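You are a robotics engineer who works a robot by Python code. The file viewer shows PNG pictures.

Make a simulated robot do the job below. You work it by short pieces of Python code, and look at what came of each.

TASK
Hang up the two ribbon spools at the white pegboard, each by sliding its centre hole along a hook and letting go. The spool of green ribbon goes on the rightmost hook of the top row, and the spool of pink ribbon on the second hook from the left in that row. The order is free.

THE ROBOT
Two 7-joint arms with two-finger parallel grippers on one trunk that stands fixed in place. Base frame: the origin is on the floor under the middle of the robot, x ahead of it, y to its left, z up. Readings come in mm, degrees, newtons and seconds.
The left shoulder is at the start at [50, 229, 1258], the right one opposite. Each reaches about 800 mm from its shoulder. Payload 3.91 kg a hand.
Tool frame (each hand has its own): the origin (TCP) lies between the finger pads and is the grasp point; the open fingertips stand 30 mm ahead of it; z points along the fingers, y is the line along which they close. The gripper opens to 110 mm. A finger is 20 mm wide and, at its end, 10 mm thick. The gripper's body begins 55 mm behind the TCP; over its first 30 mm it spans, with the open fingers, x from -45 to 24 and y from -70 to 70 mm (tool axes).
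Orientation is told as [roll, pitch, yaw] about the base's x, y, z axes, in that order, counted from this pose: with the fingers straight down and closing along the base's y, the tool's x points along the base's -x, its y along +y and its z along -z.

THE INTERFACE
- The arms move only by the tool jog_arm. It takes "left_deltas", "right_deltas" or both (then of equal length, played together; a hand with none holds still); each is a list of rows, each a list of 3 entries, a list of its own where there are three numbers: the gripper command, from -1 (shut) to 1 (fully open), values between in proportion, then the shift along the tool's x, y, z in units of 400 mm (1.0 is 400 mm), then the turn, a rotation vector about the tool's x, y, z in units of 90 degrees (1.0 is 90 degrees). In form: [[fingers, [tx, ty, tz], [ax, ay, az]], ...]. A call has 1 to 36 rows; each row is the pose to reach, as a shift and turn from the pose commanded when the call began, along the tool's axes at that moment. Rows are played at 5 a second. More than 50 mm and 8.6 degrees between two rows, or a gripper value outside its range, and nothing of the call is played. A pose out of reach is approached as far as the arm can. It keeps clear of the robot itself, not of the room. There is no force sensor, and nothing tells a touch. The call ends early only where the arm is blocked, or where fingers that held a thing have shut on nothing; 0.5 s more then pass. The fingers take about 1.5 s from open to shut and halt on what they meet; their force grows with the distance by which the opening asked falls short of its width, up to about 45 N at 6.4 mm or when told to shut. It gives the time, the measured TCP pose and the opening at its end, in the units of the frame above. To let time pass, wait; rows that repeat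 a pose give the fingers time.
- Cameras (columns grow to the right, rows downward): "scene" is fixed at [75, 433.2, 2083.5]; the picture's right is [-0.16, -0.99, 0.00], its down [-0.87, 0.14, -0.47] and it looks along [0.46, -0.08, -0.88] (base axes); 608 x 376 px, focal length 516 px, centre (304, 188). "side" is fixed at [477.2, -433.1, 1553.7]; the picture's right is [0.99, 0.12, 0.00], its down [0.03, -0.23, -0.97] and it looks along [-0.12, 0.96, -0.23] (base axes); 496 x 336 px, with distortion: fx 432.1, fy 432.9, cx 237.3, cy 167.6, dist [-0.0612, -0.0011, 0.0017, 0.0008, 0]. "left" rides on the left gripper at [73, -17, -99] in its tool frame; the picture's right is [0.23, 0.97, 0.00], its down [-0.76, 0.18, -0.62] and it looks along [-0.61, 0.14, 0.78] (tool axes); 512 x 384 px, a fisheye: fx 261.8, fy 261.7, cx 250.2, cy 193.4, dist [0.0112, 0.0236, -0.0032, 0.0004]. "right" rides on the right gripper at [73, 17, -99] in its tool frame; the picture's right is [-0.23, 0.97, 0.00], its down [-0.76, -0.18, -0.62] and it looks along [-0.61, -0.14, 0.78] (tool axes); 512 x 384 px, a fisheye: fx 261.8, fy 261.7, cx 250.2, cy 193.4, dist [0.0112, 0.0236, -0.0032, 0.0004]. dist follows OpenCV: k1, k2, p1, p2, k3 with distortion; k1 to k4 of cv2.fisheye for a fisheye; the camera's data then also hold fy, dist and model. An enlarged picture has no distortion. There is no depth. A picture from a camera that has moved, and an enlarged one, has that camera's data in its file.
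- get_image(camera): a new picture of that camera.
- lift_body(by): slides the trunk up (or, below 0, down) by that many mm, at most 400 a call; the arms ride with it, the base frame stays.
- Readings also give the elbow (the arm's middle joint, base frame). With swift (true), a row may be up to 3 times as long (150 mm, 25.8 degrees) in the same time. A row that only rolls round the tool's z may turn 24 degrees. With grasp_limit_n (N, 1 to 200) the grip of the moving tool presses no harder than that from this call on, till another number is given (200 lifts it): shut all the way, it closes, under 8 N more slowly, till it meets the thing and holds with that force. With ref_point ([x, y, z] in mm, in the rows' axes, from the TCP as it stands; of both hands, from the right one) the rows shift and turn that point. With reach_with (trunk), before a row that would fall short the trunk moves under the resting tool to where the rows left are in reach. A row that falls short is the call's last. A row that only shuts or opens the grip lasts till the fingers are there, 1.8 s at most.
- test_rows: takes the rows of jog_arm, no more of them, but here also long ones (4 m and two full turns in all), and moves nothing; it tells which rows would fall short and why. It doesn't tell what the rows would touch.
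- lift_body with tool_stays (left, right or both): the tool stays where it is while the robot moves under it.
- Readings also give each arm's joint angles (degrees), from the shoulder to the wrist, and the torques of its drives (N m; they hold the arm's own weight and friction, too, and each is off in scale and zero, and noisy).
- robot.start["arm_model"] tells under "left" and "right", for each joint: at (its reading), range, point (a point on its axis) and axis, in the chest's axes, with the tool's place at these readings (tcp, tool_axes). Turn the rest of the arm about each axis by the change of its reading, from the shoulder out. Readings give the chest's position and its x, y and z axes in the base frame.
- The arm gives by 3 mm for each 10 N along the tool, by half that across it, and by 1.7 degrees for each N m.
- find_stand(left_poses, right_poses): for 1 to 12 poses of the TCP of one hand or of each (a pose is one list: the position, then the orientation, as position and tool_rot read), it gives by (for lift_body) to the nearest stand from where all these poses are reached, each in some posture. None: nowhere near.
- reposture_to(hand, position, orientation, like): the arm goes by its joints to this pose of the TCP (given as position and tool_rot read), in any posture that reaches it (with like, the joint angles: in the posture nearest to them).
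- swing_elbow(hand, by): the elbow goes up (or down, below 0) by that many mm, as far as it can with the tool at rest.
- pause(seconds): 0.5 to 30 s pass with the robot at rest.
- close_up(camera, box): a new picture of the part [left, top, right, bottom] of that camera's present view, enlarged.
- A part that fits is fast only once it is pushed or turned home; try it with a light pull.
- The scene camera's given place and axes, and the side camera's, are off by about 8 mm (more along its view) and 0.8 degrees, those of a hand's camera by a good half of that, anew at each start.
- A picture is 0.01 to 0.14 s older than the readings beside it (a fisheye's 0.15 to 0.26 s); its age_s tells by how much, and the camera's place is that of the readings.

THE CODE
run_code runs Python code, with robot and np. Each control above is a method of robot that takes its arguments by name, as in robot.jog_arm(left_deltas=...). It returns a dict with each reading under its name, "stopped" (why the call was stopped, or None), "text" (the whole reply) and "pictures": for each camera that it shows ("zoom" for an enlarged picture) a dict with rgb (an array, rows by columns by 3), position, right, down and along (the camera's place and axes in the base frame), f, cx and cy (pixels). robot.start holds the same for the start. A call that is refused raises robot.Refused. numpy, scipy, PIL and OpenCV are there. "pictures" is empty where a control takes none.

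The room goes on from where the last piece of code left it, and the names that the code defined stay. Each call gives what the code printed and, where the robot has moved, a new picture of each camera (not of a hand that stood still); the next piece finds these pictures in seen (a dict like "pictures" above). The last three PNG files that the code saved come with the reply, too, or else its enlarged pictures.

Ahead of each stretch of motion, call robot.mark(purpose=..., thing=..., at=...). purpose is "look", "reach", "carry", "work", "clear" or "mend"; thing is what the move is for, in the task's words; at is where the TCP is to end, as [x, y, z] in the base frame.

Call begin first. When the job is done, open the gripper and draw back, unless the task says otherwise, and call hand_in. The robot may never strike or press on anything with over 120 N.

Request:
begin()

```text
The code runs in /workdir/runs/start0.
time_s: 0.0
left_position: [220.8, 274.0, 1398.3]
left_tool_rot: [0.0, -0.1, 0.0]
left_opening: 109.8
left_joint angles: [8.9, 127.0, 44.0, 111.8, -30.0, 113.0, -131.9]
left_joint torques: [3.11, 6.54, 3.04, -4.55, -0.07, 0.0, -0.03]
left_elbow: [33.2, 468.7, 1455.1]
right_position: [286.0, 29.6, 1457.7]
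right_tool_rot: [0.0, 0.0, 0.0]
right_opening: 110.1
right_joint angles: [144.9, 4.0, -83.9, 69.0, -38.2, 113.7, -100.2]
right_joint torques: [7.9, 3.97, 3.52, -4.06, 0.01, 0.08, -0.02]
right_elbow: [228.3, -229.0, 1512.3]
trunk travel left (down, up): [-478.0, 25.0]
chest position: [-1.0, -1.4, 1257.0]
chest axes: [[1.0, 0.0002, 0.0], [-0.0002, 1.0, 0.0], [0.0, 0.0, 1.0]]
at 0 s; pictures: scene, right, left, side
```

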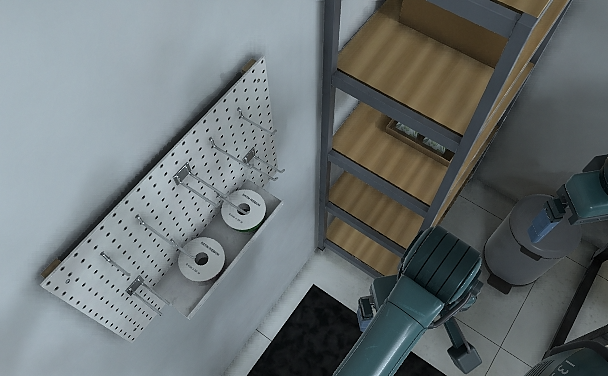

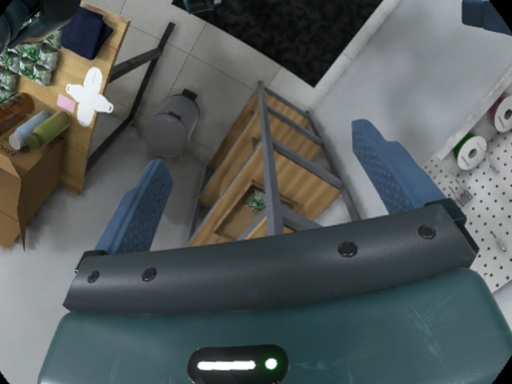

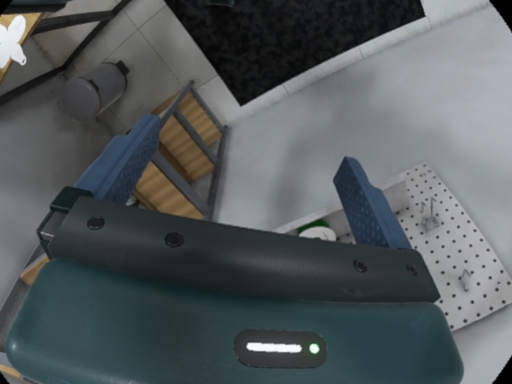

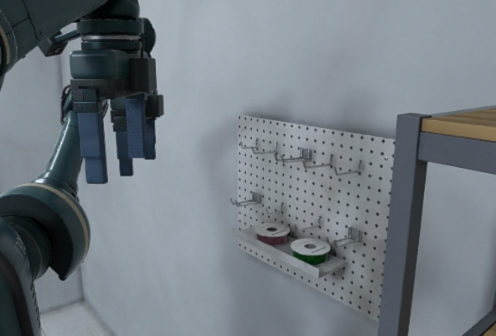

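```python
from PIL import Image
import json
print(robot.start.keys())
print(robot.start['arm_model'])
for k,v in robot.start['pictures'].items():
    print(k,{a:b for a,b in v.items() if a!='rgb'})
Z={}
def zoom(name,cam,box):
    r=robot.close_up(camera=cam,box=box)
    p=r['pictures']['zoom']; Z[name]=p
    Image.fromarray(p['rgb']).save(name+'.png')
    print(name,p['rgb'].shape,{a:b for a,b in p.items() if a!='rgb'})
    return p
zoom('sc_all','scene',[30,40,330,360])
zoom('sd_all','side',[215,105,415,325])
```

```text
dict_keys(['stopped', 'text', 'time_s', 'left_position', 'left_tool_rot', 'left_opening', 'left_joint angles', 'left_joint torques', 'left_elbow', 'right_position', 'right_tool_rot', 'right_opening', 'right_joint angles', 'right_joint torques', 'right_elbow', 'trunk travel left (down, up)', 'chest position', 'chest axes', 'pictures', 'arm_model'])
{'left': {'at': [8.87, 127.02, 43.99, 111.78, -30.02, 113.0, -131.91], 'range': [[-66.0, 170.0], [-23.0, 147.0], [-147.0, 147.0], [2.0, 144.0], [-164.0, 164.0], [-115.0, 115.0], [-172.0, 172.0]], 'point': [[50.0, 164.6, 0.0], [50.0, 229.0, 0.0], [41.4, 303.3, 55.3], [33.7, 468.2, 197.6], [95.7, 414.2, 251.1], [221.2, 274.5, 330.8], [221.2, 274.5, 275.8]], 'axis': [[0.0, -1.0, 0.0], [0.9881, 0.0, 0.1541], [0.0928, -0.7984, -0.5949], [0.7748, 0.4331, -0.4605], [-0.6151, 0.6846, -0.391], [0.7439, 0.6683, -0.0001], [-0.0001, 0.0003, 1.0]], 'slides': [False, False, False, False, False, False, False], 'tcp': [221.2, 274.4, 140.8], 'tool_axes': [[-1.0, -0.0005, -0.0001], [-0.0005, 1.0, -0.0003], [0.0001, -0.0003, -1.0]]}, 'right': {'at': [144.85, 4.0, -83.9, 69.01, -38.2, 113.7, -100.17], 'range': [[-66.0, 170.0], [-23.0, 147.0], [-147.0, 147.0], [2.0, 144.0], [-164.0, 164.0], [-115.0, 115.0], [-172.0, 172.0]], 'point':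 [[50.0, -164.6, 0.0], [50.0, -229.0, 0.0], [103.4, -235.5, 75.9], [227.1, -230.8, 255.2], [253.7, -152.7, 308.2], [286.7, 31.2, 390.3], [286.7, 31.2, 335.3]], 'axis': [[0.0, -1.0, 0.0], [0.8177, 0.0, -0.5757], [0.5743, -0.0697, 0.8157], [-0.8173, -0.1059, 0.5663], [0.1619, 0.9011, 0.4022], [-0.9843, 0.1767, 0.0001], [-0.0001, 0.0003, -1.0]], 'slides': [False, False, False, False, False, False, False], 'tcp': [286.7, 31.2, 200.3], 'tool_axes': [[-1.0, 0.0001, 0.0001], [0.0001, 1.0, 0.0003], [-0.0001, 0.0003, -1.0]]}}
scene {'position': array([  75. ,  433.2, 2083.5]), 'right': array([-0.1626, -0.9867,  0.    ]), 'down': array([-0.8725,  0.1438, -0.467 ]), 'along': array([ 0.4608, -0.0759, -0.8843]), 'f': 516.5, 'cx': 304.0, 'cy': 188.0, 'age_s': 0.096}
right {'position': array([ 212.8,   49. , 1557.1]), 'right': array([2.260e-01, 9.742e-01, 4.000e-04]), 'down': array([ 0.7623, -0.1771,  0.6226]), 'along': array([ 0.6066, -0.1405, -0.7826]), 'f': 261.8, 'cx': 250.2, 'cy': 193.4, 'fy': 261.7, 'dist': array([ 0.0112,  0.0236, -0.0032,  0.0004]), 'model': 'fisheye', 'age_s': 0.207}
left {'position': array([ 148.9,  256.8, 1496.9]), 'right': array([-2.278e-01,  9.737e-01,  3.000e-04]), 'down': array([0.7613, 0.178 , 0.6234]), 'along': array([ 0.607 ,  0.1422, -0.7818]), 'f': 261.8, 'cx': 250.2, 'cy': 193.4, 'fy': 261.7, 'dist': array([ 0.0112,  0.0236, -0.0032,  0.0004]), 'model': 'fisheye', 'age_s': 0.224}
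side {'position': array([ 477.2, -433.1, 1553.7]), 'right': array([0.9925, 0.1226, 0.    ]), 'down': array([ 0.0287, -0.2325, -0.9722]), 'along': array([-0.1192,  0.9648, -0.2342]), 'f': 432.1, 'cx': 237.3, 'cy': 167.6, 'fy': 432.9, 'dist': array([-0.0612, -0.0011,  0.0017,  0.0008,  0.    ]), 'model': 'radial', 'age_s': 0.088}
sc_all (376, 608, 3) {'position': array([  75. ,  433.2, 2083.5]), 'right': array([-0.1626, -0.9867,  0.    ]), 'down': array([-0.8725,  0.1438, -0.467 ]), 'along': array([ 0.4608, -0.0759, -0.8843]), 'f': 606.9, 'cx': 357.2, 'cy': 173.9, 'age_s': 0.096}
sd_all (331, 496, 3) {'position': array([ 477.2, -433.1, 1553.7]), 'right': array([0.9925, 0.1226, 0.    ]), 'down': array([ 0.0287, -0.2325, -0.9722]), 'along': array([-0.1192,  0.9648, -0.2342]), 'f': 640.7, 'cx': 130.7, 'cy': 93.9, 'age_s': 0.088}
at 0 s; pictures: sc_all.png, sd_all.png
```

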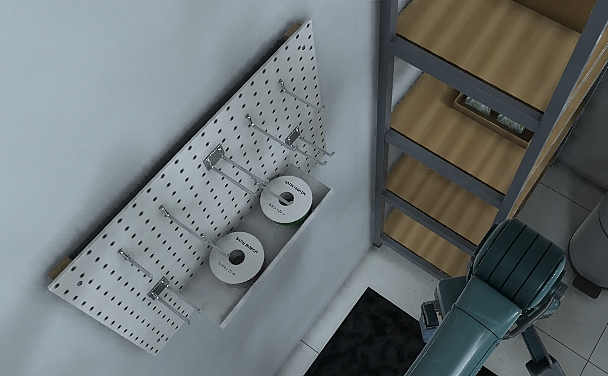

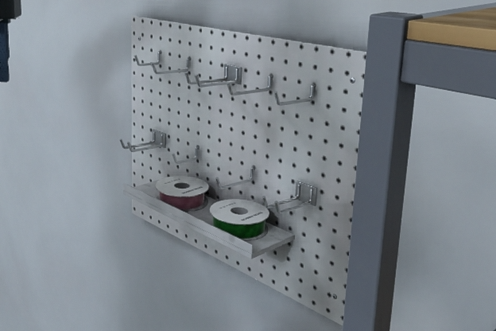

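```python
zoom('sd_hl','side',[232,128,315,184])
zoom('sd_hr','side',[295,135,378,191])
zoom('sd_sp','side',[245,205,350,276])
```

```text
sd_hl (331, 496, 3) {'position': array([ 477.2, -433.1, 1553.7]), 'right': array([0.9925, 0.1226, 0.    ]), 'down': array([ 0.0287, -0.2325, -0.9722]), 'along': array([-0.1192,  0.9648, -0.2342]), 'f': 2550.2, 'cx': 33.8, 'cy': 233.9, 'age_s': 0.088}
sd_hr (331, 496, 3) {'position': array([ 477.2, -433.1, 1553.7]), 'right': array([0.9925, 0.1226, 0.    ]), 'down': array([ 0.0287, -0.2325, -0.9722]), 'along': array([-0.1192,  0.9648, -0.2342]), 'f': 2538.4, 'cx': -337.8, 'cy': 192.8, 'age_s': 0.088}
sd_sp (331, 496, 3) {'position': array([ 477.2, -433.1, 1553.7]), 'right': array([0.9925, 0.1226, 0.    ]), 'down': array([ 0.0287, -0.2325, -0.9722]), 'along': array([-0.1192,  0.9648, -0.2342]), 'f': 1997.1, 'cx': -32.0, 'cy': -172.6, 'age_s': 0.088}
at 0 s; pictures: sd_hl.png, sd_hr.png, sd_sp.png
```

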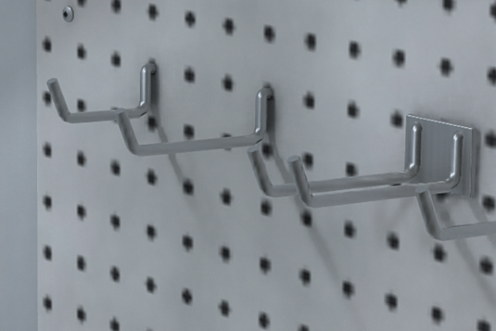

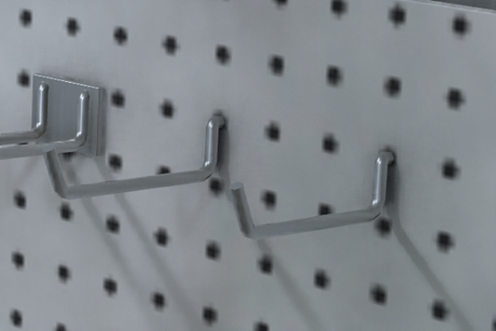

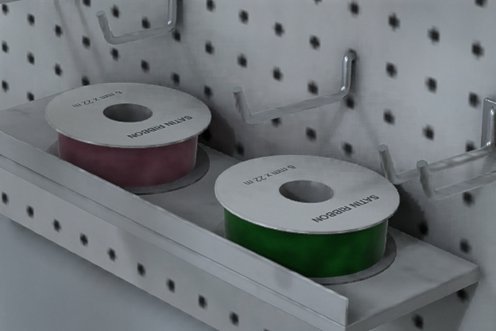

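```python
zoom('sc_hl','scene',[95,200,215,290])
zoom('sc_hr','scene',[195,100,300,180])
zoom('sc_sp','scene',[160,180,300,290])
```

```text
sc_hl (376, 608, 3) {'position': array([  75. ,  433.2, 2083.5]), 'right': array([-0.1626, -0.9867,  0.    ]), 'down': array([-0.8725,  0.1438, -0.467 ]), 'along': array([ 0.4608, -0.0759, -0.8843]), 'f': 2157.9, 'cx': 926.5, 'cy': -50.1, 'age_s': 0.096}
sc_hr (376, 608, 3) {'position': array([  75. ,  433.2, 2083.5]), 'right': array([-0.1626, -0.9867,  0.    ]), 'down': array([-0.8725,  0.1438, -0.467 ]), 'along': array([ 0.4608, -0.0759, -0.8843]), 'f': 2427.7, 'cx': 569.5, 'cy': 413.6, 'age_s': 0.096}
sc_sp (376, 608, 3) {'position': array([  75. ,  433.2, 2083.5]), 'right': array([-0.1626, -0.9867,  0.    ]), 'down': array([-0.8725,  0.1438, -0.467 ]), 'along': array([ 0.4608, -0.0759, -0.8843]), 'f': 1765.6, 'cx': 556.9, 'cy': 27.3, 'age_s': 0.096}
at 0 s; pictures: sc_hl.png, sc_hr.png, sc_sp.png
```

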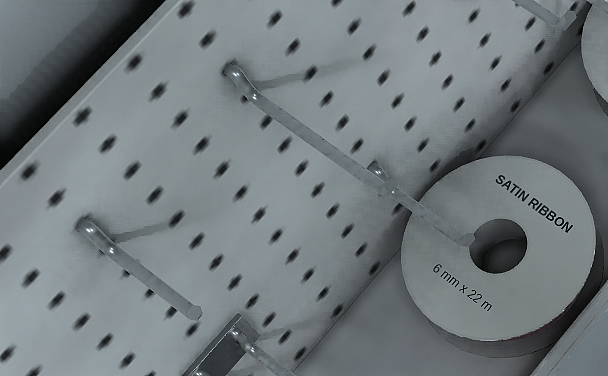

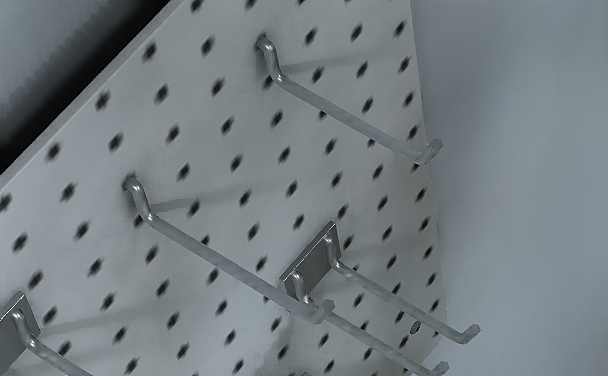

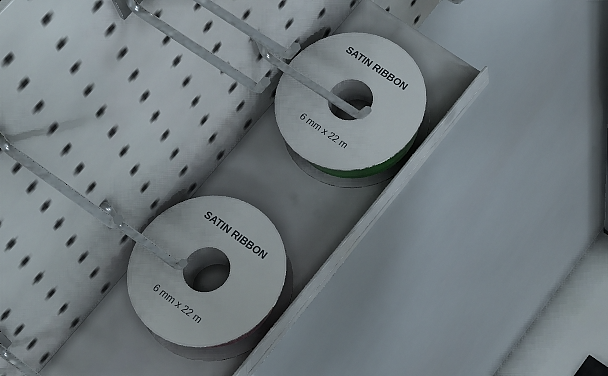

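```python
import cv2
def ray(p,uv):
    u,v=uv
    if p.get('model')=='fisheye':
        K=np.array([[p['f'],0,p['cx']],[0,p['fy'],p['cy']],[0,0,1]])
        x,y=cv2.fisheye.undistortPoints(np.array([[[u,v]]],float),K,np.array(p['dist'],float)).ravel()
    elif p.get('model')=='radial':
        K=np.array([[p['f'],0,p['cx']],[0,p['fy'],p['cy']],[0,0,1]])
        x,y=cv2.undistortPoints(np.array([[[u,v]]],float),K,np.array(p['dist'],float)).ravel()
    else:
        x=(u-p['cx'])/p['f'];y=(v-p['cy'])/p['f']
    d=x*p['right']+y*p['down']+p['along']
    return np.array(p['position'],float),d/np.linalg.norm(d)
def tri(*obs):
    A=np.zeros((3,3));b=np.zeros(3);rs=[]
    for p,uv in obs:
        if isinstance(p,str):p=Z[p]
        o,d=ray(p,uv);M=np.eye(3)-np.outer(d,d);A+=M;b+=M@o;rs.append((o,M))
    X=np.linalg.solve(A,b)
    return X,[round(float(np.linalg.norm(M@(X-o))),1) for o,M in rs]
np.set_printoptions(precision=1,suppress=True)
pts={
'pink':[('sd_sp',(128,113)),('sc_sp',(206.5,269.5))],
'green':[('sd_sp',(306.5,191.5)),('sc_sp',(350.5,100.5))],
'h5tip':[('sd_hr',(237,186)),('sc_hr',(437,144))],
'h5bend':[('sd_hr',(250,232)),('sc_hr',(421,160))],
'h5base':[('sd_hr',(378,211)),('sc_hr',(277,77))],
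'h5top':[('sd_hr',(388,157)),('sc_hr',(263,42))],
'h4top':[('sd_hr',(219,121)),('sc_hr',(130,183))],
'h2tip':[('sd_hl',(121,116)),('sc_hl',(388,187))],
'h2bend':[('sd_hl',(135,151)),('sc_hl',(386,188))],
'h2base':[('sd_hl',(259,139)),('sc_hl',(252,94))],
'h2top':[('sd_hl',(268,91)),('sc_hl',(230,70))],
'h1top':[('sd_hl',(152,67)),('sc_hl',(84,224))],
'traycorner':[('sd_sp',(347,298)),('sc_sp',(487,68))],
'boardTL':[('sd_all',(133,16)),('sc_all',(49,288))],
}
P={}
for k,o in pts.items():
    P[k],e=tri(*o);print(k,P[k],e)
```

```text
pink [ 439.6  569.6 1156.3] [0.4, 0.4]
green [ 530.1  479.8 1155.7] [0.4, 0.4]
h5tip [ 566.4  400.1 1359.9] [0.9, 0.9]
h5bend [ 572.1  406.1 1342.8] [0.8, 0.8]
h5base [ 620.5  454.1 1339.4] [0.3, 0.3]
h5top [ 623.2  457.  1358.3] [0.4, 0.4]
h4top [ 569.6  510.1 1358.5] [0.1, 0.1]
h2tip [ 388.5  577.2 1358.8] [0.6, 0.6]
h2bend [ 394.3  580.8 1343.9] [0.9, 0.9]
h2base [ 442.5  629.6 1340.2] [0.6, 0.6]
h2top [ 444.9  632.5 1359.9] [0.4, 0.4]
h1top [ 392.   684.3 1360.3] [0.1, 0.1]
traycorner [ 545.2  397.9 1141.4] [0.4, 0.4]
boardTL [ 335.8  743.8 1416.1] [0.3, 0.3]
at 0 s; pictures: none, as the robot has not moved
```

```python
def zoom(name,cam,box,up=2,quiet=True):
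    r=robot.close_up(camera=cam,box=box)
    p=r['pictures']['zoom']; Z[name]=p
    im=Image.fromarray(p['rgb']); im=im.resize((im.width*up,im.height*up),Image.BICUBIC); im.save(name+'.png')
    print(name,p['rgb'].shape,{a:(np.round(b,4).tolist() if not isinstance(b,str) else b) for a,b in p.items() if a!='rgb'})
    return p
zoom('sd_g','side',[275,225,358,281])
zoom('sd_p','side',[225,192,308,248])
zoom('sc_g','scene',[195,178,296,241])
```

```text
sd_g (331, 496, 3) {'position': [477.2, -433.1, 1553.7], 'right': [0.9925, 0.1226, 0.0], 'down': [0.0287, -0.2325, -0.9722], 'along': [-0.1192, 0.9648, -0.2342], 'f': 2523.0, 'cx': -217.4, 'cy': -334.8, 'age_s': 0.088}
sd_p (331, 496, 3) {'position': [477.2, -433.1, 1553.7], 'right': [0.9925, 0.1226, 0.0], 'down': [0.0287, -0.2325, -0.9722], 'along': [-0.1192, 0.9648, -0.2342], 'f': 2550.2, 'cx': 75.2, 'cy': -144.1, 'age_s': 0.088}
sc_g (376, 608, 3) {'position': [75.0, 433.2, 2083.5], 'right': [-0.1626, -0.9867, 0.0], 'down': [-0.8725, 0.1438, -0.467], 'along': [0.4608, -0.0759, -0.8843], 'f': 3082.8, 'cx': 653.1, 'cy': 59.7, 'age_s': 0.096}
at 0 s; pictures: sd_g.png, sd_p.png, sc_g.png
```

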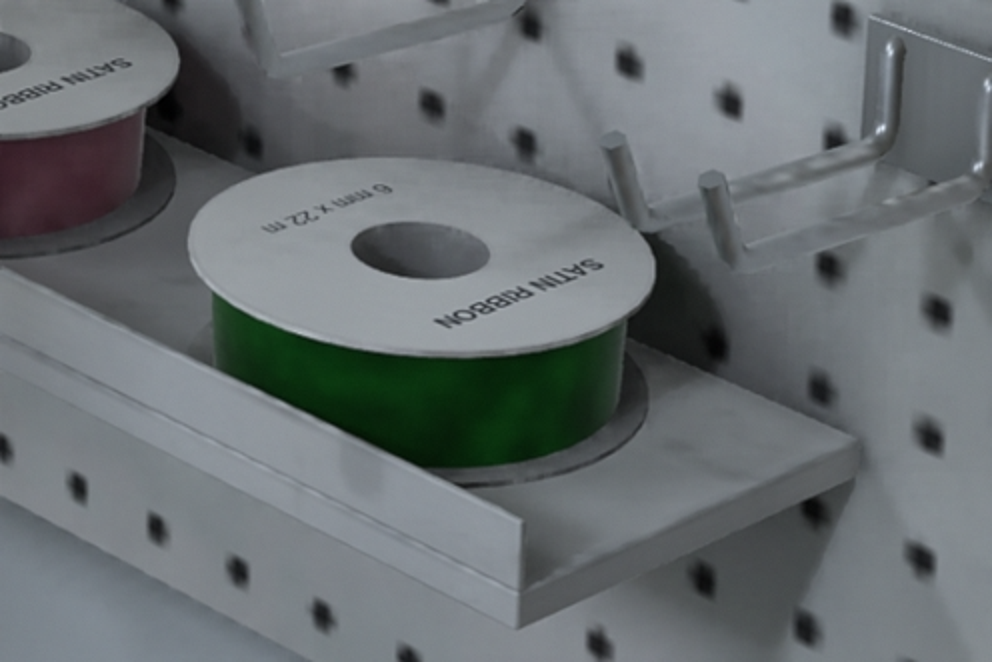

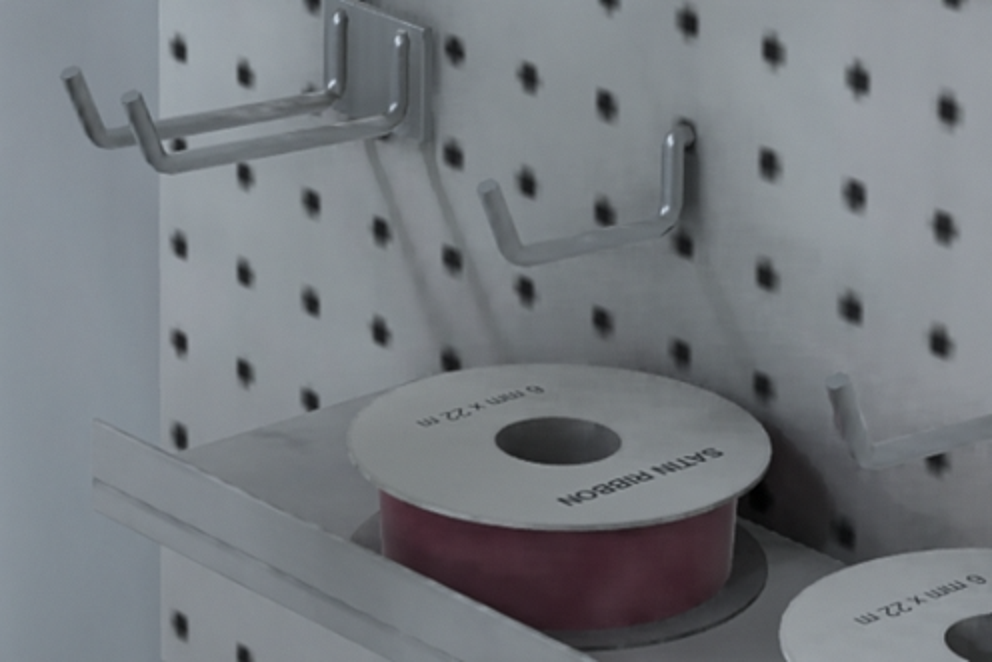

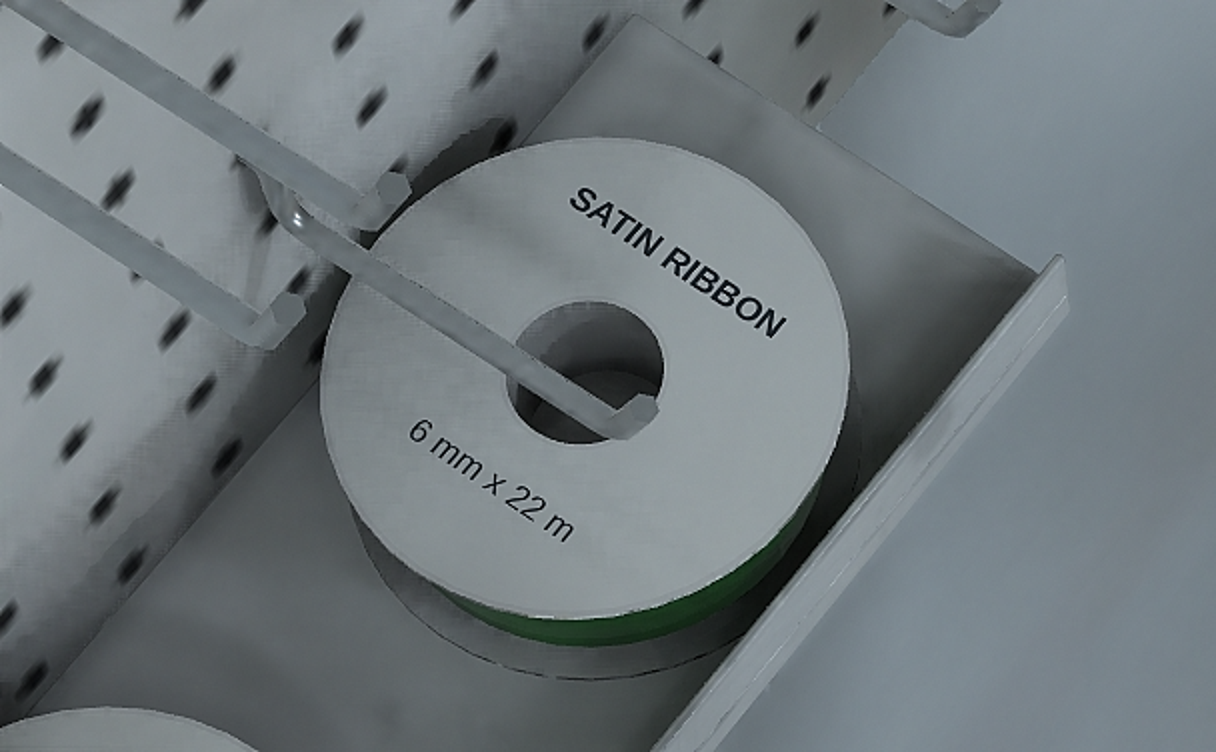

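```python
zoom('sc_p','scene',[150,228,251,291])
zoom('r0','right',[400,80,512,290])
zoom('l0','left',[280,150,512,330])
```

```text
sc_p (376, 608, 3) {'position': [75.0, 433.2, 2083.5], 'right': [-0.1626, -0.9867, 0.0], 'down': [-0.8725, 0.1438, -0.467], 'along': [0.4608, -0.0759, -0.8843], 'f': 3082.8, 'cx': 921.7, 'cy': -238.7, 'age_s': 0.096}
r0 (512, 512, 3) {'position': [212.8, 49.0, 1557.1], 'right': [0.226, 0.9742, 0.0004], 'down': [0.7623, -0.1771, 0.6226], 'along': [0.6066, -0.1405, -0.7826], 'f': 403.1, 'cx': -195.8, 'cy': 279.5, 'age_s': 0.207}
l0 (512, 512, 3) {'position': [148.9, 256.8, 1496.9], 'right': [-0.2278, 0.9737, 0.0003], 'down': [0.7613, 0.178, 0.6234], 'along': [0.607, 0.1422, -0.7818], 'f': 328.9, 'cx': -38.2, 'cy': 152.7, 'age_s': 0.224}
at 0 s; pictures: sc_p.png, r0.png, l0.png
```

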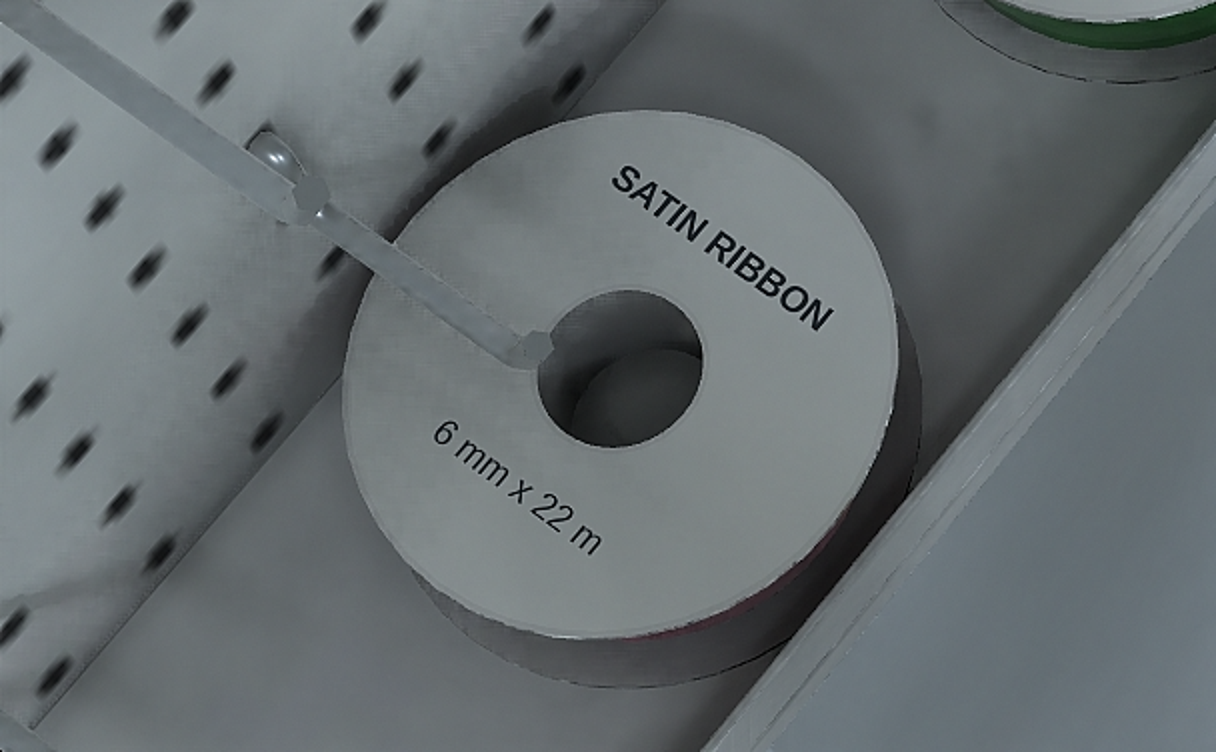

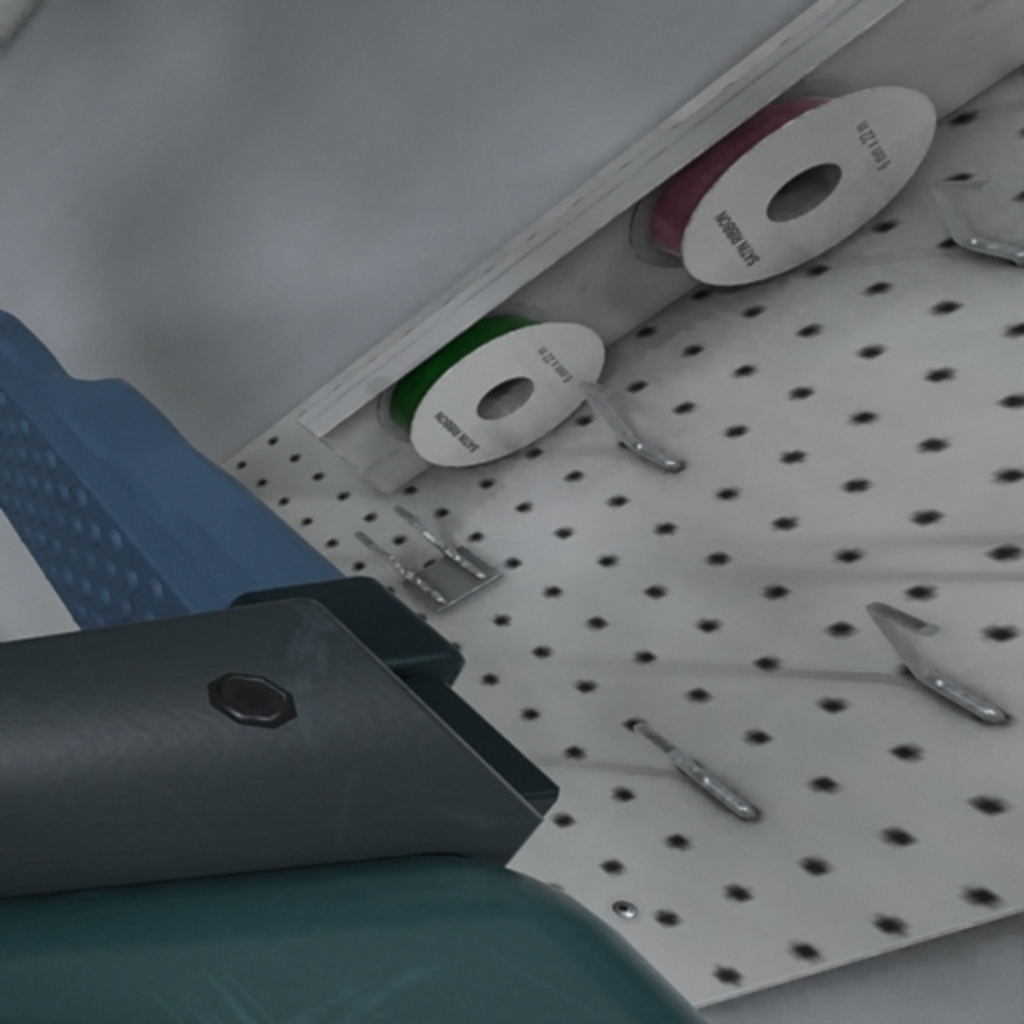

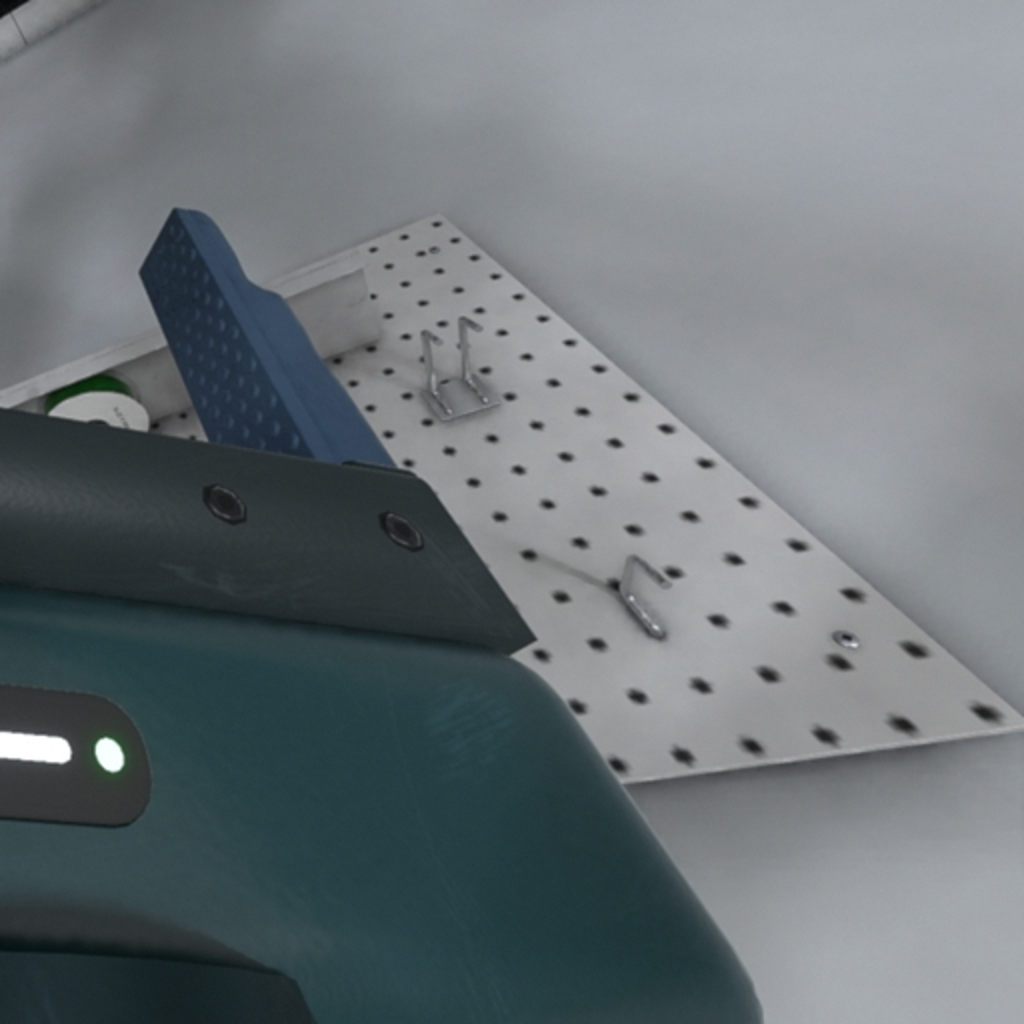

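```python
from scipy.spatial.transform import Rotation as Rot, Slerp
from scipy.optimize import least_squares
from scipy import ndimage as ndi
def camname(k): return {'sc':'scene','sd':'side'}.get(k[:2]) or {'l':'left','r':'right'}[k[0]]
def Rc(p):
    R=np.array([p['right'],p['down'],p['along']],float).T
    U,_,Vt=np.linalg.svd(R);return U@Vt
CAL={c:np.zeros(6) for c in ['scene','side','left','right']}
def corr(k,cal=None):
    p=dict(Z[k]);c=(cal or CAL)[camname(k)];R=Rc(p)
    p['position']=np.array(p['position'])+R@c[:3];R=R@Rot.from_rotvec(np.radians(c[3:])).as_matrix()
    p['right'],p['down'],p['along']=R.T;return p
def proj(p,X):
    X=np.atleast_2d(X);Y=(X-p['position'])@np.array([p['right'],p['down'],p['along']]).T
    x=Y[:,0]/Y[:,2];y=Y[:,1]/Y[:,2]
    if p.get('model')=='fisheye':
        r=np.hypot(Y[:,0],Y[:,1]);t=np.arctan2(r,Y[:,2]);k=p['dist'];td=t*(1+k[0]*t**2+k[1]*t**4+k[2]*t**6+k[3]*t**8)
        return np.c_[p['f']*td*Y[:,0]/r+p['cx'],p['fy']*td*Y[:,1]/r+p['cy']]
    if p.get('model')=='radial':
        k=p['dist'];r2=x*x+y*y;s=1+k[0]*r2+k[1]*r2**2
        return np.c_[p['f']*(x*s+2*k[2]*x*y+k[3]*(r2+2*x*x))+p['cx'],p['fy']*(y*s+k[2]*(r2+2*y*y)+2*k[3]*x*y)+p['cy']]
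    return np.c_[p['f']*x+p['cx'],p['f']*y+p['cy']]
def blobs(k,win=31,thr=0.68):
    g=Z[k]['rgb'].astype(float).mean(2);g=ndi.gaussian_filter(g,0.7)
    bg=ndi.median_filter(g,win);q=g/np.maximum(bg,1)
    L,nn=ndi.label((q<thr)&(bg>45));out=[]
    for i,s in enumerate(ndi.find_objects(L)):
        m=L[s]==i+1;a=m.sum()
        if a<4 or a>900 or s[0].start==0 or s[1].start==0 or s[0].stop==g.shape[0] or s[1].stop==g.shape[1]:continue
        if a/m.size<0.35 or q[s][m].min()>0.58:continue
        w=(thr-q[s])*m;yy,xx=np.mgrid[s]
        out.append([(w*xx).sum()/w.sum()+.5,(w*yy).sum()/w.sum()+.5])
    return np.array(out)
BD=np.array([0,0,0,np.degrees(np.arctan2(-227.3,231.2)),25.0])
def bax(b=None):
    b=BD if b is None else b;a=np.radians(b[3]);u=np.array([np.cos(a),np.sin(a),0]);n=np.array([np.sin(a),-np.cos(a),0]);return u,n
u,n=bax();ez=np.array([0,0,1.]);BD[:3]=P['h1top']-75*u+49*ez-2*n
def holes(ij,b=None):
    b=BD if b is None else b;u,n=bax(b);ij=np.atleast_2d(ij);return b[:3]+b[4]*(np.outer(ij[:,0],u)-np.outer(ij[:,1],ez))
IJ=np.array([(i,j) for i in range(20) for j in range(16)])
def match(k,tol,shift=(0,0),**kw):
    B=blobs(k,**kw);q=proj(corr(k),holes(IJ))+np.array(shift)
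    D=np.linalg.norm(q[:,None]-B[None],axis=2);m=D.min(1)<tol
    H,inl=cv2.findHomography(IJ[m].astype(float),B[D.argmin(1)[m]],cv2.RANSAC,1.2)
    q=cv2.perspectiveTransform(IJ[None].astype(float),H)[0]
    D=np.linalg.norm(q[:,None]-B[None],axis=2);m=D.min(1)<1.5
    return IJ[m],B[D.argmin(1)[m]]
M={}
for k in ['sc_all','sd_all','sd_hl','sd_hr','sc_hl','sc_hr','sd_sp','sc_sp']:
    M[k]=match(k,4 if 'all' in k else 10);print(k,len(M[k][0]))
for k,ij,uv in [('l0',(2,2),(359,310.3)),('r0',(16,1),(407.5,433))]:
    s=np.array(uv)-proj(corr(k),holes(ij))[0];M[k]=match(k,6,s);print(k,s,len(M[k][0]))
cams=list(CAL)
def BA(verbose=True):
    global BD,CAL,u,n
    def res(x):
        b=x[:5];cal={c:x[5+6*i:11+6*i] for i,c in enumerate(cams)};r=[]
        for k,(ij,uv) in M.items(): r.append(((proj(corr(k,cal),holes(ij,b))-uv)/0.5).ravel())
        for c in cams:
            s=np.array([5,5,9,.5,.5,.5])*(1 if c in('scene','side') else .55);r.append(cal[c]/s)
        r.append([(b[4]-25.2)/0.3])
        return np.concatenate(r)
    s=least_squares(res,np.r_[BD,np.concatenate([CAL[c] for c in cams])],loss='soft_l1',f_scale=3);x=s.x
    BD=x[:5];CAL={c:x[5+6*i:11+6*i] for i,c in enumerate(cams)};u,n=bax()
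    sd=np.sqrt(np.diag(np.linalg.inv(s.jac.T@s.jac)))
    print('board',np.round(BD,2).tolist(),'sd',np.round(sd[:5],2).tolist())
    for c in cams:print(c,np.round(CAL[c],2).tolist())
    for k,(ij,uv) in M.items():print(k,len(ij),round(float(np.sqrt(((proj(corr(k),holes(ij))-uv)**2).mean())),2),end='; ')
BA()
```

```text
sc_all 202
sd_all 200
sd_hl 56
sd_hr 37
sc_hl 73
sc_hr 72
sd_sp 49
sc_sp 61
l0 [-10.9 -19.5] 58
r0 [ -0.8 -11.6] 83
board [341.85, 756.54, 1386.05, -45.09, 25.39] sd [3.55, 4.49, 3.5, 0.18, 0.17]
scene [0.42, 6.43, 6.06, -0.33, -0.69, 0.45]
side [1.9, 10.68, 5.61, -0.5, 0.13, 0.25]
left [0.69, 11.66, -19.14, -0.56, -0.21, -0.23]
right [-1.86, -3.45, 4.52, 0.39, -0.39, -0.33]
sc_all 202 0.11; sd_all 200 0.21; sd_hl 56 0.3; sd_hr 37 0.33; sc_hl 73 0.28; sc_hr 72 0.28; sd_sp 49 0.28; sc_sp 61 0.21; l0 58 0.11; r0 83 0.18;
at 0 s; pictures: none, as the robot has not moved
```

```python
for k in ['l0','r0','sd_hl','sc_hl','sc_hr']:
    ij,uv=M[k];print(k,[(tuple(a.tolist()),np.round(b).tolist()) for a,b in zip(ij,uv) if a[1]<=2][:9])
zoom('l_fr','left',[315,145,425,255])
zoom('l_fl','left',[70,105,180,215])
zoom('sd_f','side',[60,100,180,190])
```

```text
l0 [((1, 2), [367.0, 280.0]), ((2, 2), [337.0, 287.0]), ((4, 2), [281.0, 299.0])]
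r0 [((14, 1), [494.0, 403.0]), ((14, 2), [453.0, 376.0]), ((15, 0), [491.0, 448.0]), ((15, 1), [450.0, 419.0]), ((15, 2), [412.0, 392.0]), ((16, 0), [445.0, 463.0]), ((16, 1), [408.0, 434.0]), ((17, 0), [403.0, 476.0]), ((17, 1), [369.0, 447.0])]
sd_hl [((0, 2), [48.0, 46.0]), ((1, 2), [81.0, 53.0]), ((2, 2), [116.0, 60.0]), ((3, 1), [153.0, 12.0]), ((4, 1), [190.0, 19.0]), ((4, 2), [190.0, 76.0]), ((5, 1), [229.0, 26.0]), ((5, 2), [228.0, 84.0]), ((6, 1), [269.0, 33.0])]
sc_hl [((2, 2), [31.0, 278.0]), ((3, 0), [29.0, 172.0]), ((3, 1), [56.0, 198.0]), ((4, 0), [82.0, 117.0]), ((4, 1), [108.0, 144.0]), ((4, 2), [132.0, 171.0]), ((5, 0), [135.0, 62.0]), ((5, 1), [158.0, 91.0]), ((5, 2), [181.0, 119.0])]
sc_hr [((11, 1), [20.0, 243.0]), ((11, 2), [36.0, 280.0]), ((12, 0), [54.0, 152.0]), ((12, 1), [68.0, 192.0]), ((12, 2), [82.0, 231.0]), ((13, 0), [102.0, 102.0]), ((13, 1), [115.0, 143.0]), ((13, 2), [127.0, 182.0]), ((14, 0), [150.0, 52.0])]
l_fr (512, 512, 3) {'position': [148.9, 256.8, 1496.9], 'right': [-0.2278, 0.9737, 0.0003], 'down': [0.7613, 0.178, 0.6234], 'along': [0.607, 0.1422, -0.7818], 'f': 944.0, 'cx': -238.7, 'cy': 226.6, 'age_s': 0.224}
l_fl (512, 512, 3) {'position': [148.9, 256.8, 1496.9], 'right': [-0.2278, 0.9737, 0.0003], 'down': [0.7613, 0.178, 0.6234], 'along': [0.607, 0.1422, -0.7818], 'f': 894.6, 'cx': 757.6, 'cy': 398.1, 'age_s': 0.224}
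sd_f (331, 496, 3) {'position': [477.2, -433.1, 1553.7], 'right': [0.9925, 0.1226, 0.0], 'down': [0.0287, -0.2325, -0.9722], 'along': [-0.1192, 0.9648, -0.2342], 'f': 1569.7, 'cx': 678.8, 'cy': 248.9, 'age_s': 0.088}
at 0 s; pictures: l_fr.png, l_fl.png, sd_f.png
```

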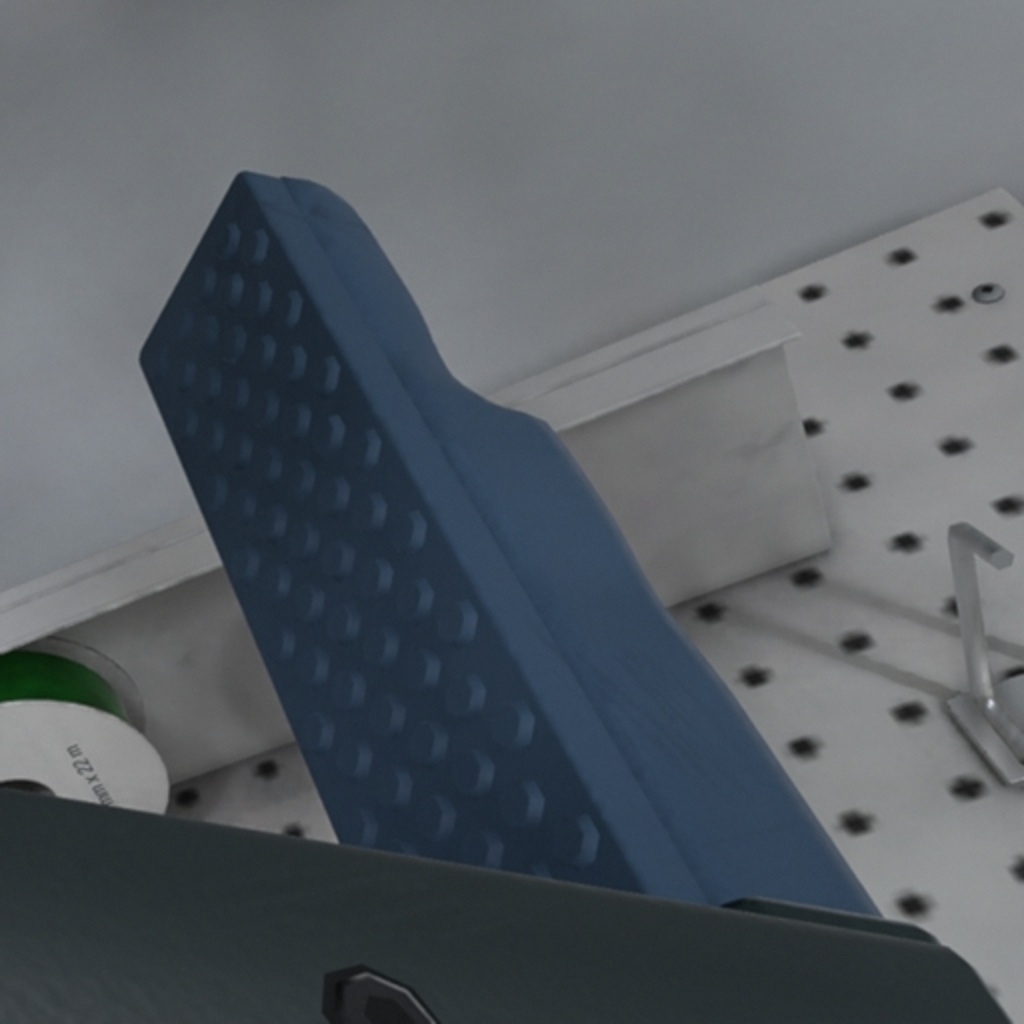

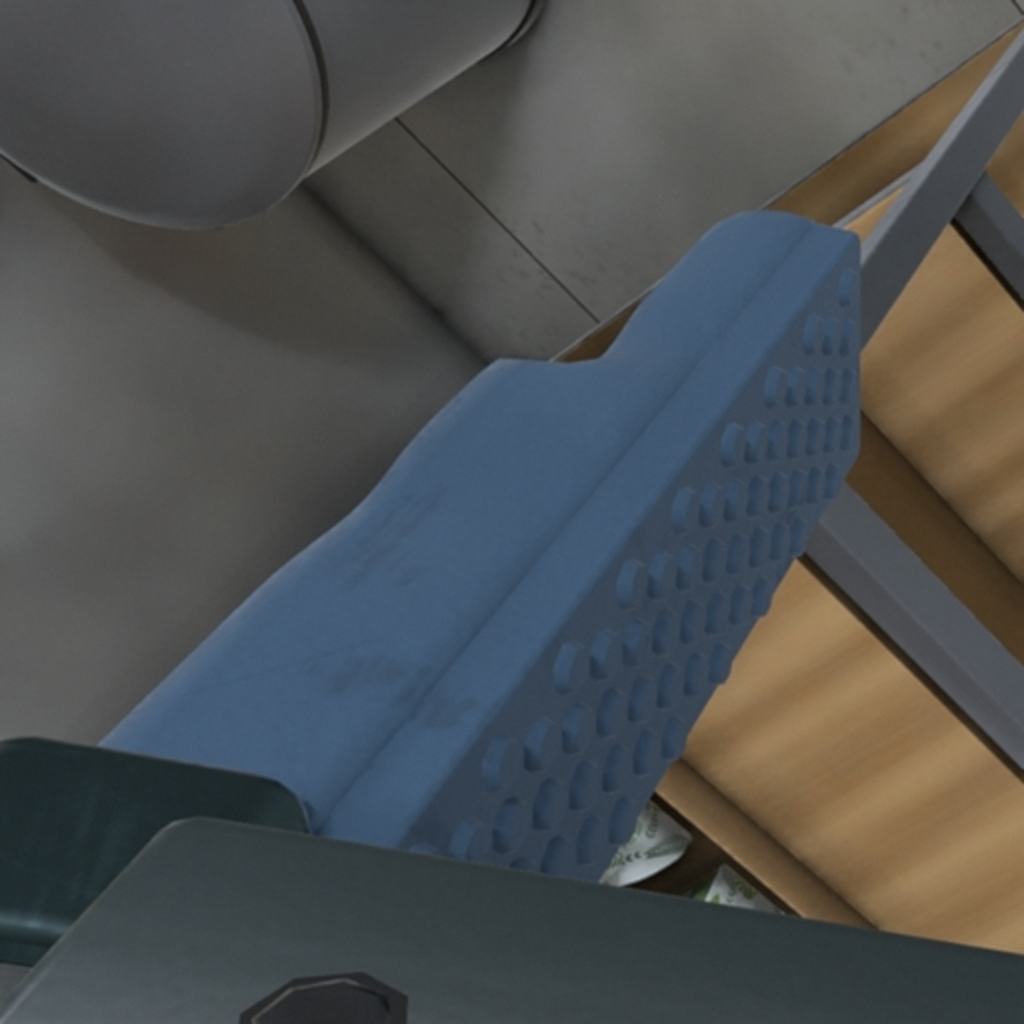

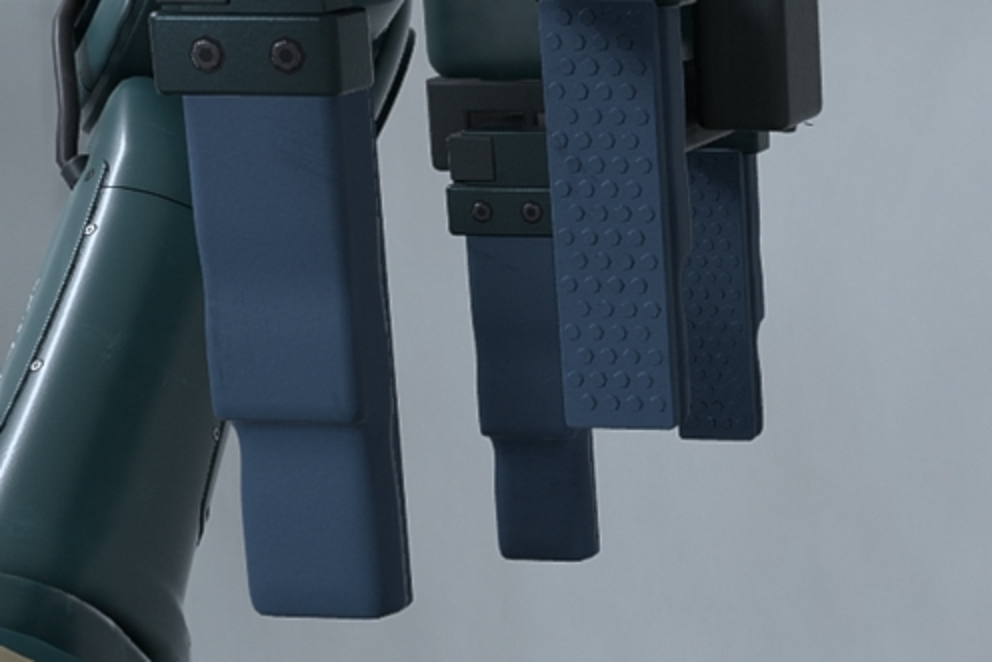

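```python
def matchH(k,ijs,uvs,**kw):
    B=blobs(k,**kw);H,_=cv2.findHomography(np.array(ijs,float),np.array(uvs,float))
    for tol in (3,2,1.5):
        q=cv2.perspectiveTransform(IJ[None].astype(float),H)[0]
        D=np.linalg.norm(q[:,None]-B[None],axis=2);m=D.min(1)<tol
        H,_=cv2.findHomography(IJ[m].astype(float),B[D.argmin(1)[m]],cv2.RANSAC,1.2)
    return IJ[m],B[D.argmin(1)[m]]
M['l0']=matchH('l0',[(0,0),(4,0),(0,4),(4,4),(2,2)],np.array([(987,712),(682,756),(749,502),(529,554),(718,620)])/2)
R0=np.diag([-1.,1,-1])
def toolR(rpy): return Rot.from_euler('xyz',rpy,degrees=True).as_matrix()@R0
def rpyof(R): return Rot.from_matrix(R@R0.T).as_euler('xyz',degrees=True)
S=robot.start
def tp(r,h,x): return np.array(r[h+'_position'])+toolR(r[h+'_tool_rot'])@np.array(x,float)
KP=[('l_fr',tp(S,'left',(10,55,30)),(121,85.5),4),('l_fr',tp(S,'left',(-10,55,30)),(69.5,179),4),
('l_fl',tp(S,'left',(10,-55,30)),(430,117),4),('l_fl',tp(S,'left',(-10,-55,30)),(430,227),4),
('sd_f',tp(S,'right',(10,55,30)),(283,213.5),2),('sd_f',tp(S,'right',(-10,55,30)),(337.5,215),2),
('sd_f',tp(S,'left',(10,55,30)),(340,219),2),('sd_f',tp(S,'left',(-10,55,30)),(376.5,220.5),2)]
for k,X,uv,s in KP: print(k,proj(Z[k],X)[0]-uv)
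def BA():
    global BD,CAL,u,n
    def res(x):
        b=x[:5];cal={c:x[5+6*i:11+6*i] for i,c in enumerate(cams)};r=[]
        for k,(ij,uv) in M.items(): r.append(((proj(corr(k,cal),holes(ij,b))-uv)/0.5).ravel())
        for k,X,uv,s in KP: r.append((proj(corr(k,cal),X)[0]-uv)/s)
        for c in cams:
            s=np.array([5,5,9,.5,.5,.5])*(1 if c in('scene','side') else .55);r.append(cal[c]/s)
        r.append([(b[4]-25.2)/0.3])
        return np.concatenate(r)
    s=least_squares(res,np.r_[BD,np.concatenate([CAL[c] for c in cams])],loss='soft_l1',f_scale=3);x=s.x
    BD=x[:5];CAL={c:x[5+6*i:11+6*i] for i,c in enumerate(cams)};u,n=bax()
    sd=np.sqrt(np.diag(np.linalg.inv(s.jac.T@s.jac)))
    print('board',np.round(BD,2).tolist(),'sd',np.round(sd[:5],2).tolist())
    for c in cams:print(c,np.round(CAL[c],2).tolist())
    for k,(ij,uv) in M.items():print(k,len(ij),round(float(np.sqrt(((proj(corr(k),holes(ij))-uv)**2).mean())),2),end='; ')
    for k,X,uv,s in KP: print(k,proj(corr(k),X)[0]-uv,end=' ')
BA()
```

```text
l_fr [-2.6 12.9]
l_fr [-4.8 18.7]
l_fl [-15.7  13.3]
l_fl [-15.1  19.9]
sd_f [ 9.1 25.1]
sd_f [ 9.5 25.2]
sd_f [ 7.8 21. ]
sd_f [ 8.8 20.6]
board [342.41, 751.97, 1392.7, -45.22, 25.24] sd [1.36, 2.73, 0.42, 0.12, 0.13]
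scene [2.15, 3.72, 4.72, -0.33, -0.63, 0.56]
side [-0.79, 4.53, 6.86, -0.5, 0.26, 0.28]
left [-0.59, 1.86, -3.21, -0.45, -0.26, -0.29]
right [-2.09, -0.49, 0.05, 0.37, -0.45, -0.21]
sc_all 202 0.11; sd_all 200 0.21; sd_hl 56 0.3; sd_hr 37 0.33; sc_hl 73 0.28; sc_hr 72 0.28; sd_sp 49 0.28; sc_sp 61 0.21; l0 77 0.11; r0 83 0.18; l_fr [-0.5 -2.1] l_fr [-2.4  2.5] l_fl [ 1.5 -1.5] l_fl [0.8 3.2] sd_f [-1.2  0.3] sd_f [0.1 0. ] sd_f [-1.   0.2] sd_f [ 0.4 -0.5]
at 0 s; pictures: none, as the robot has not moved
```

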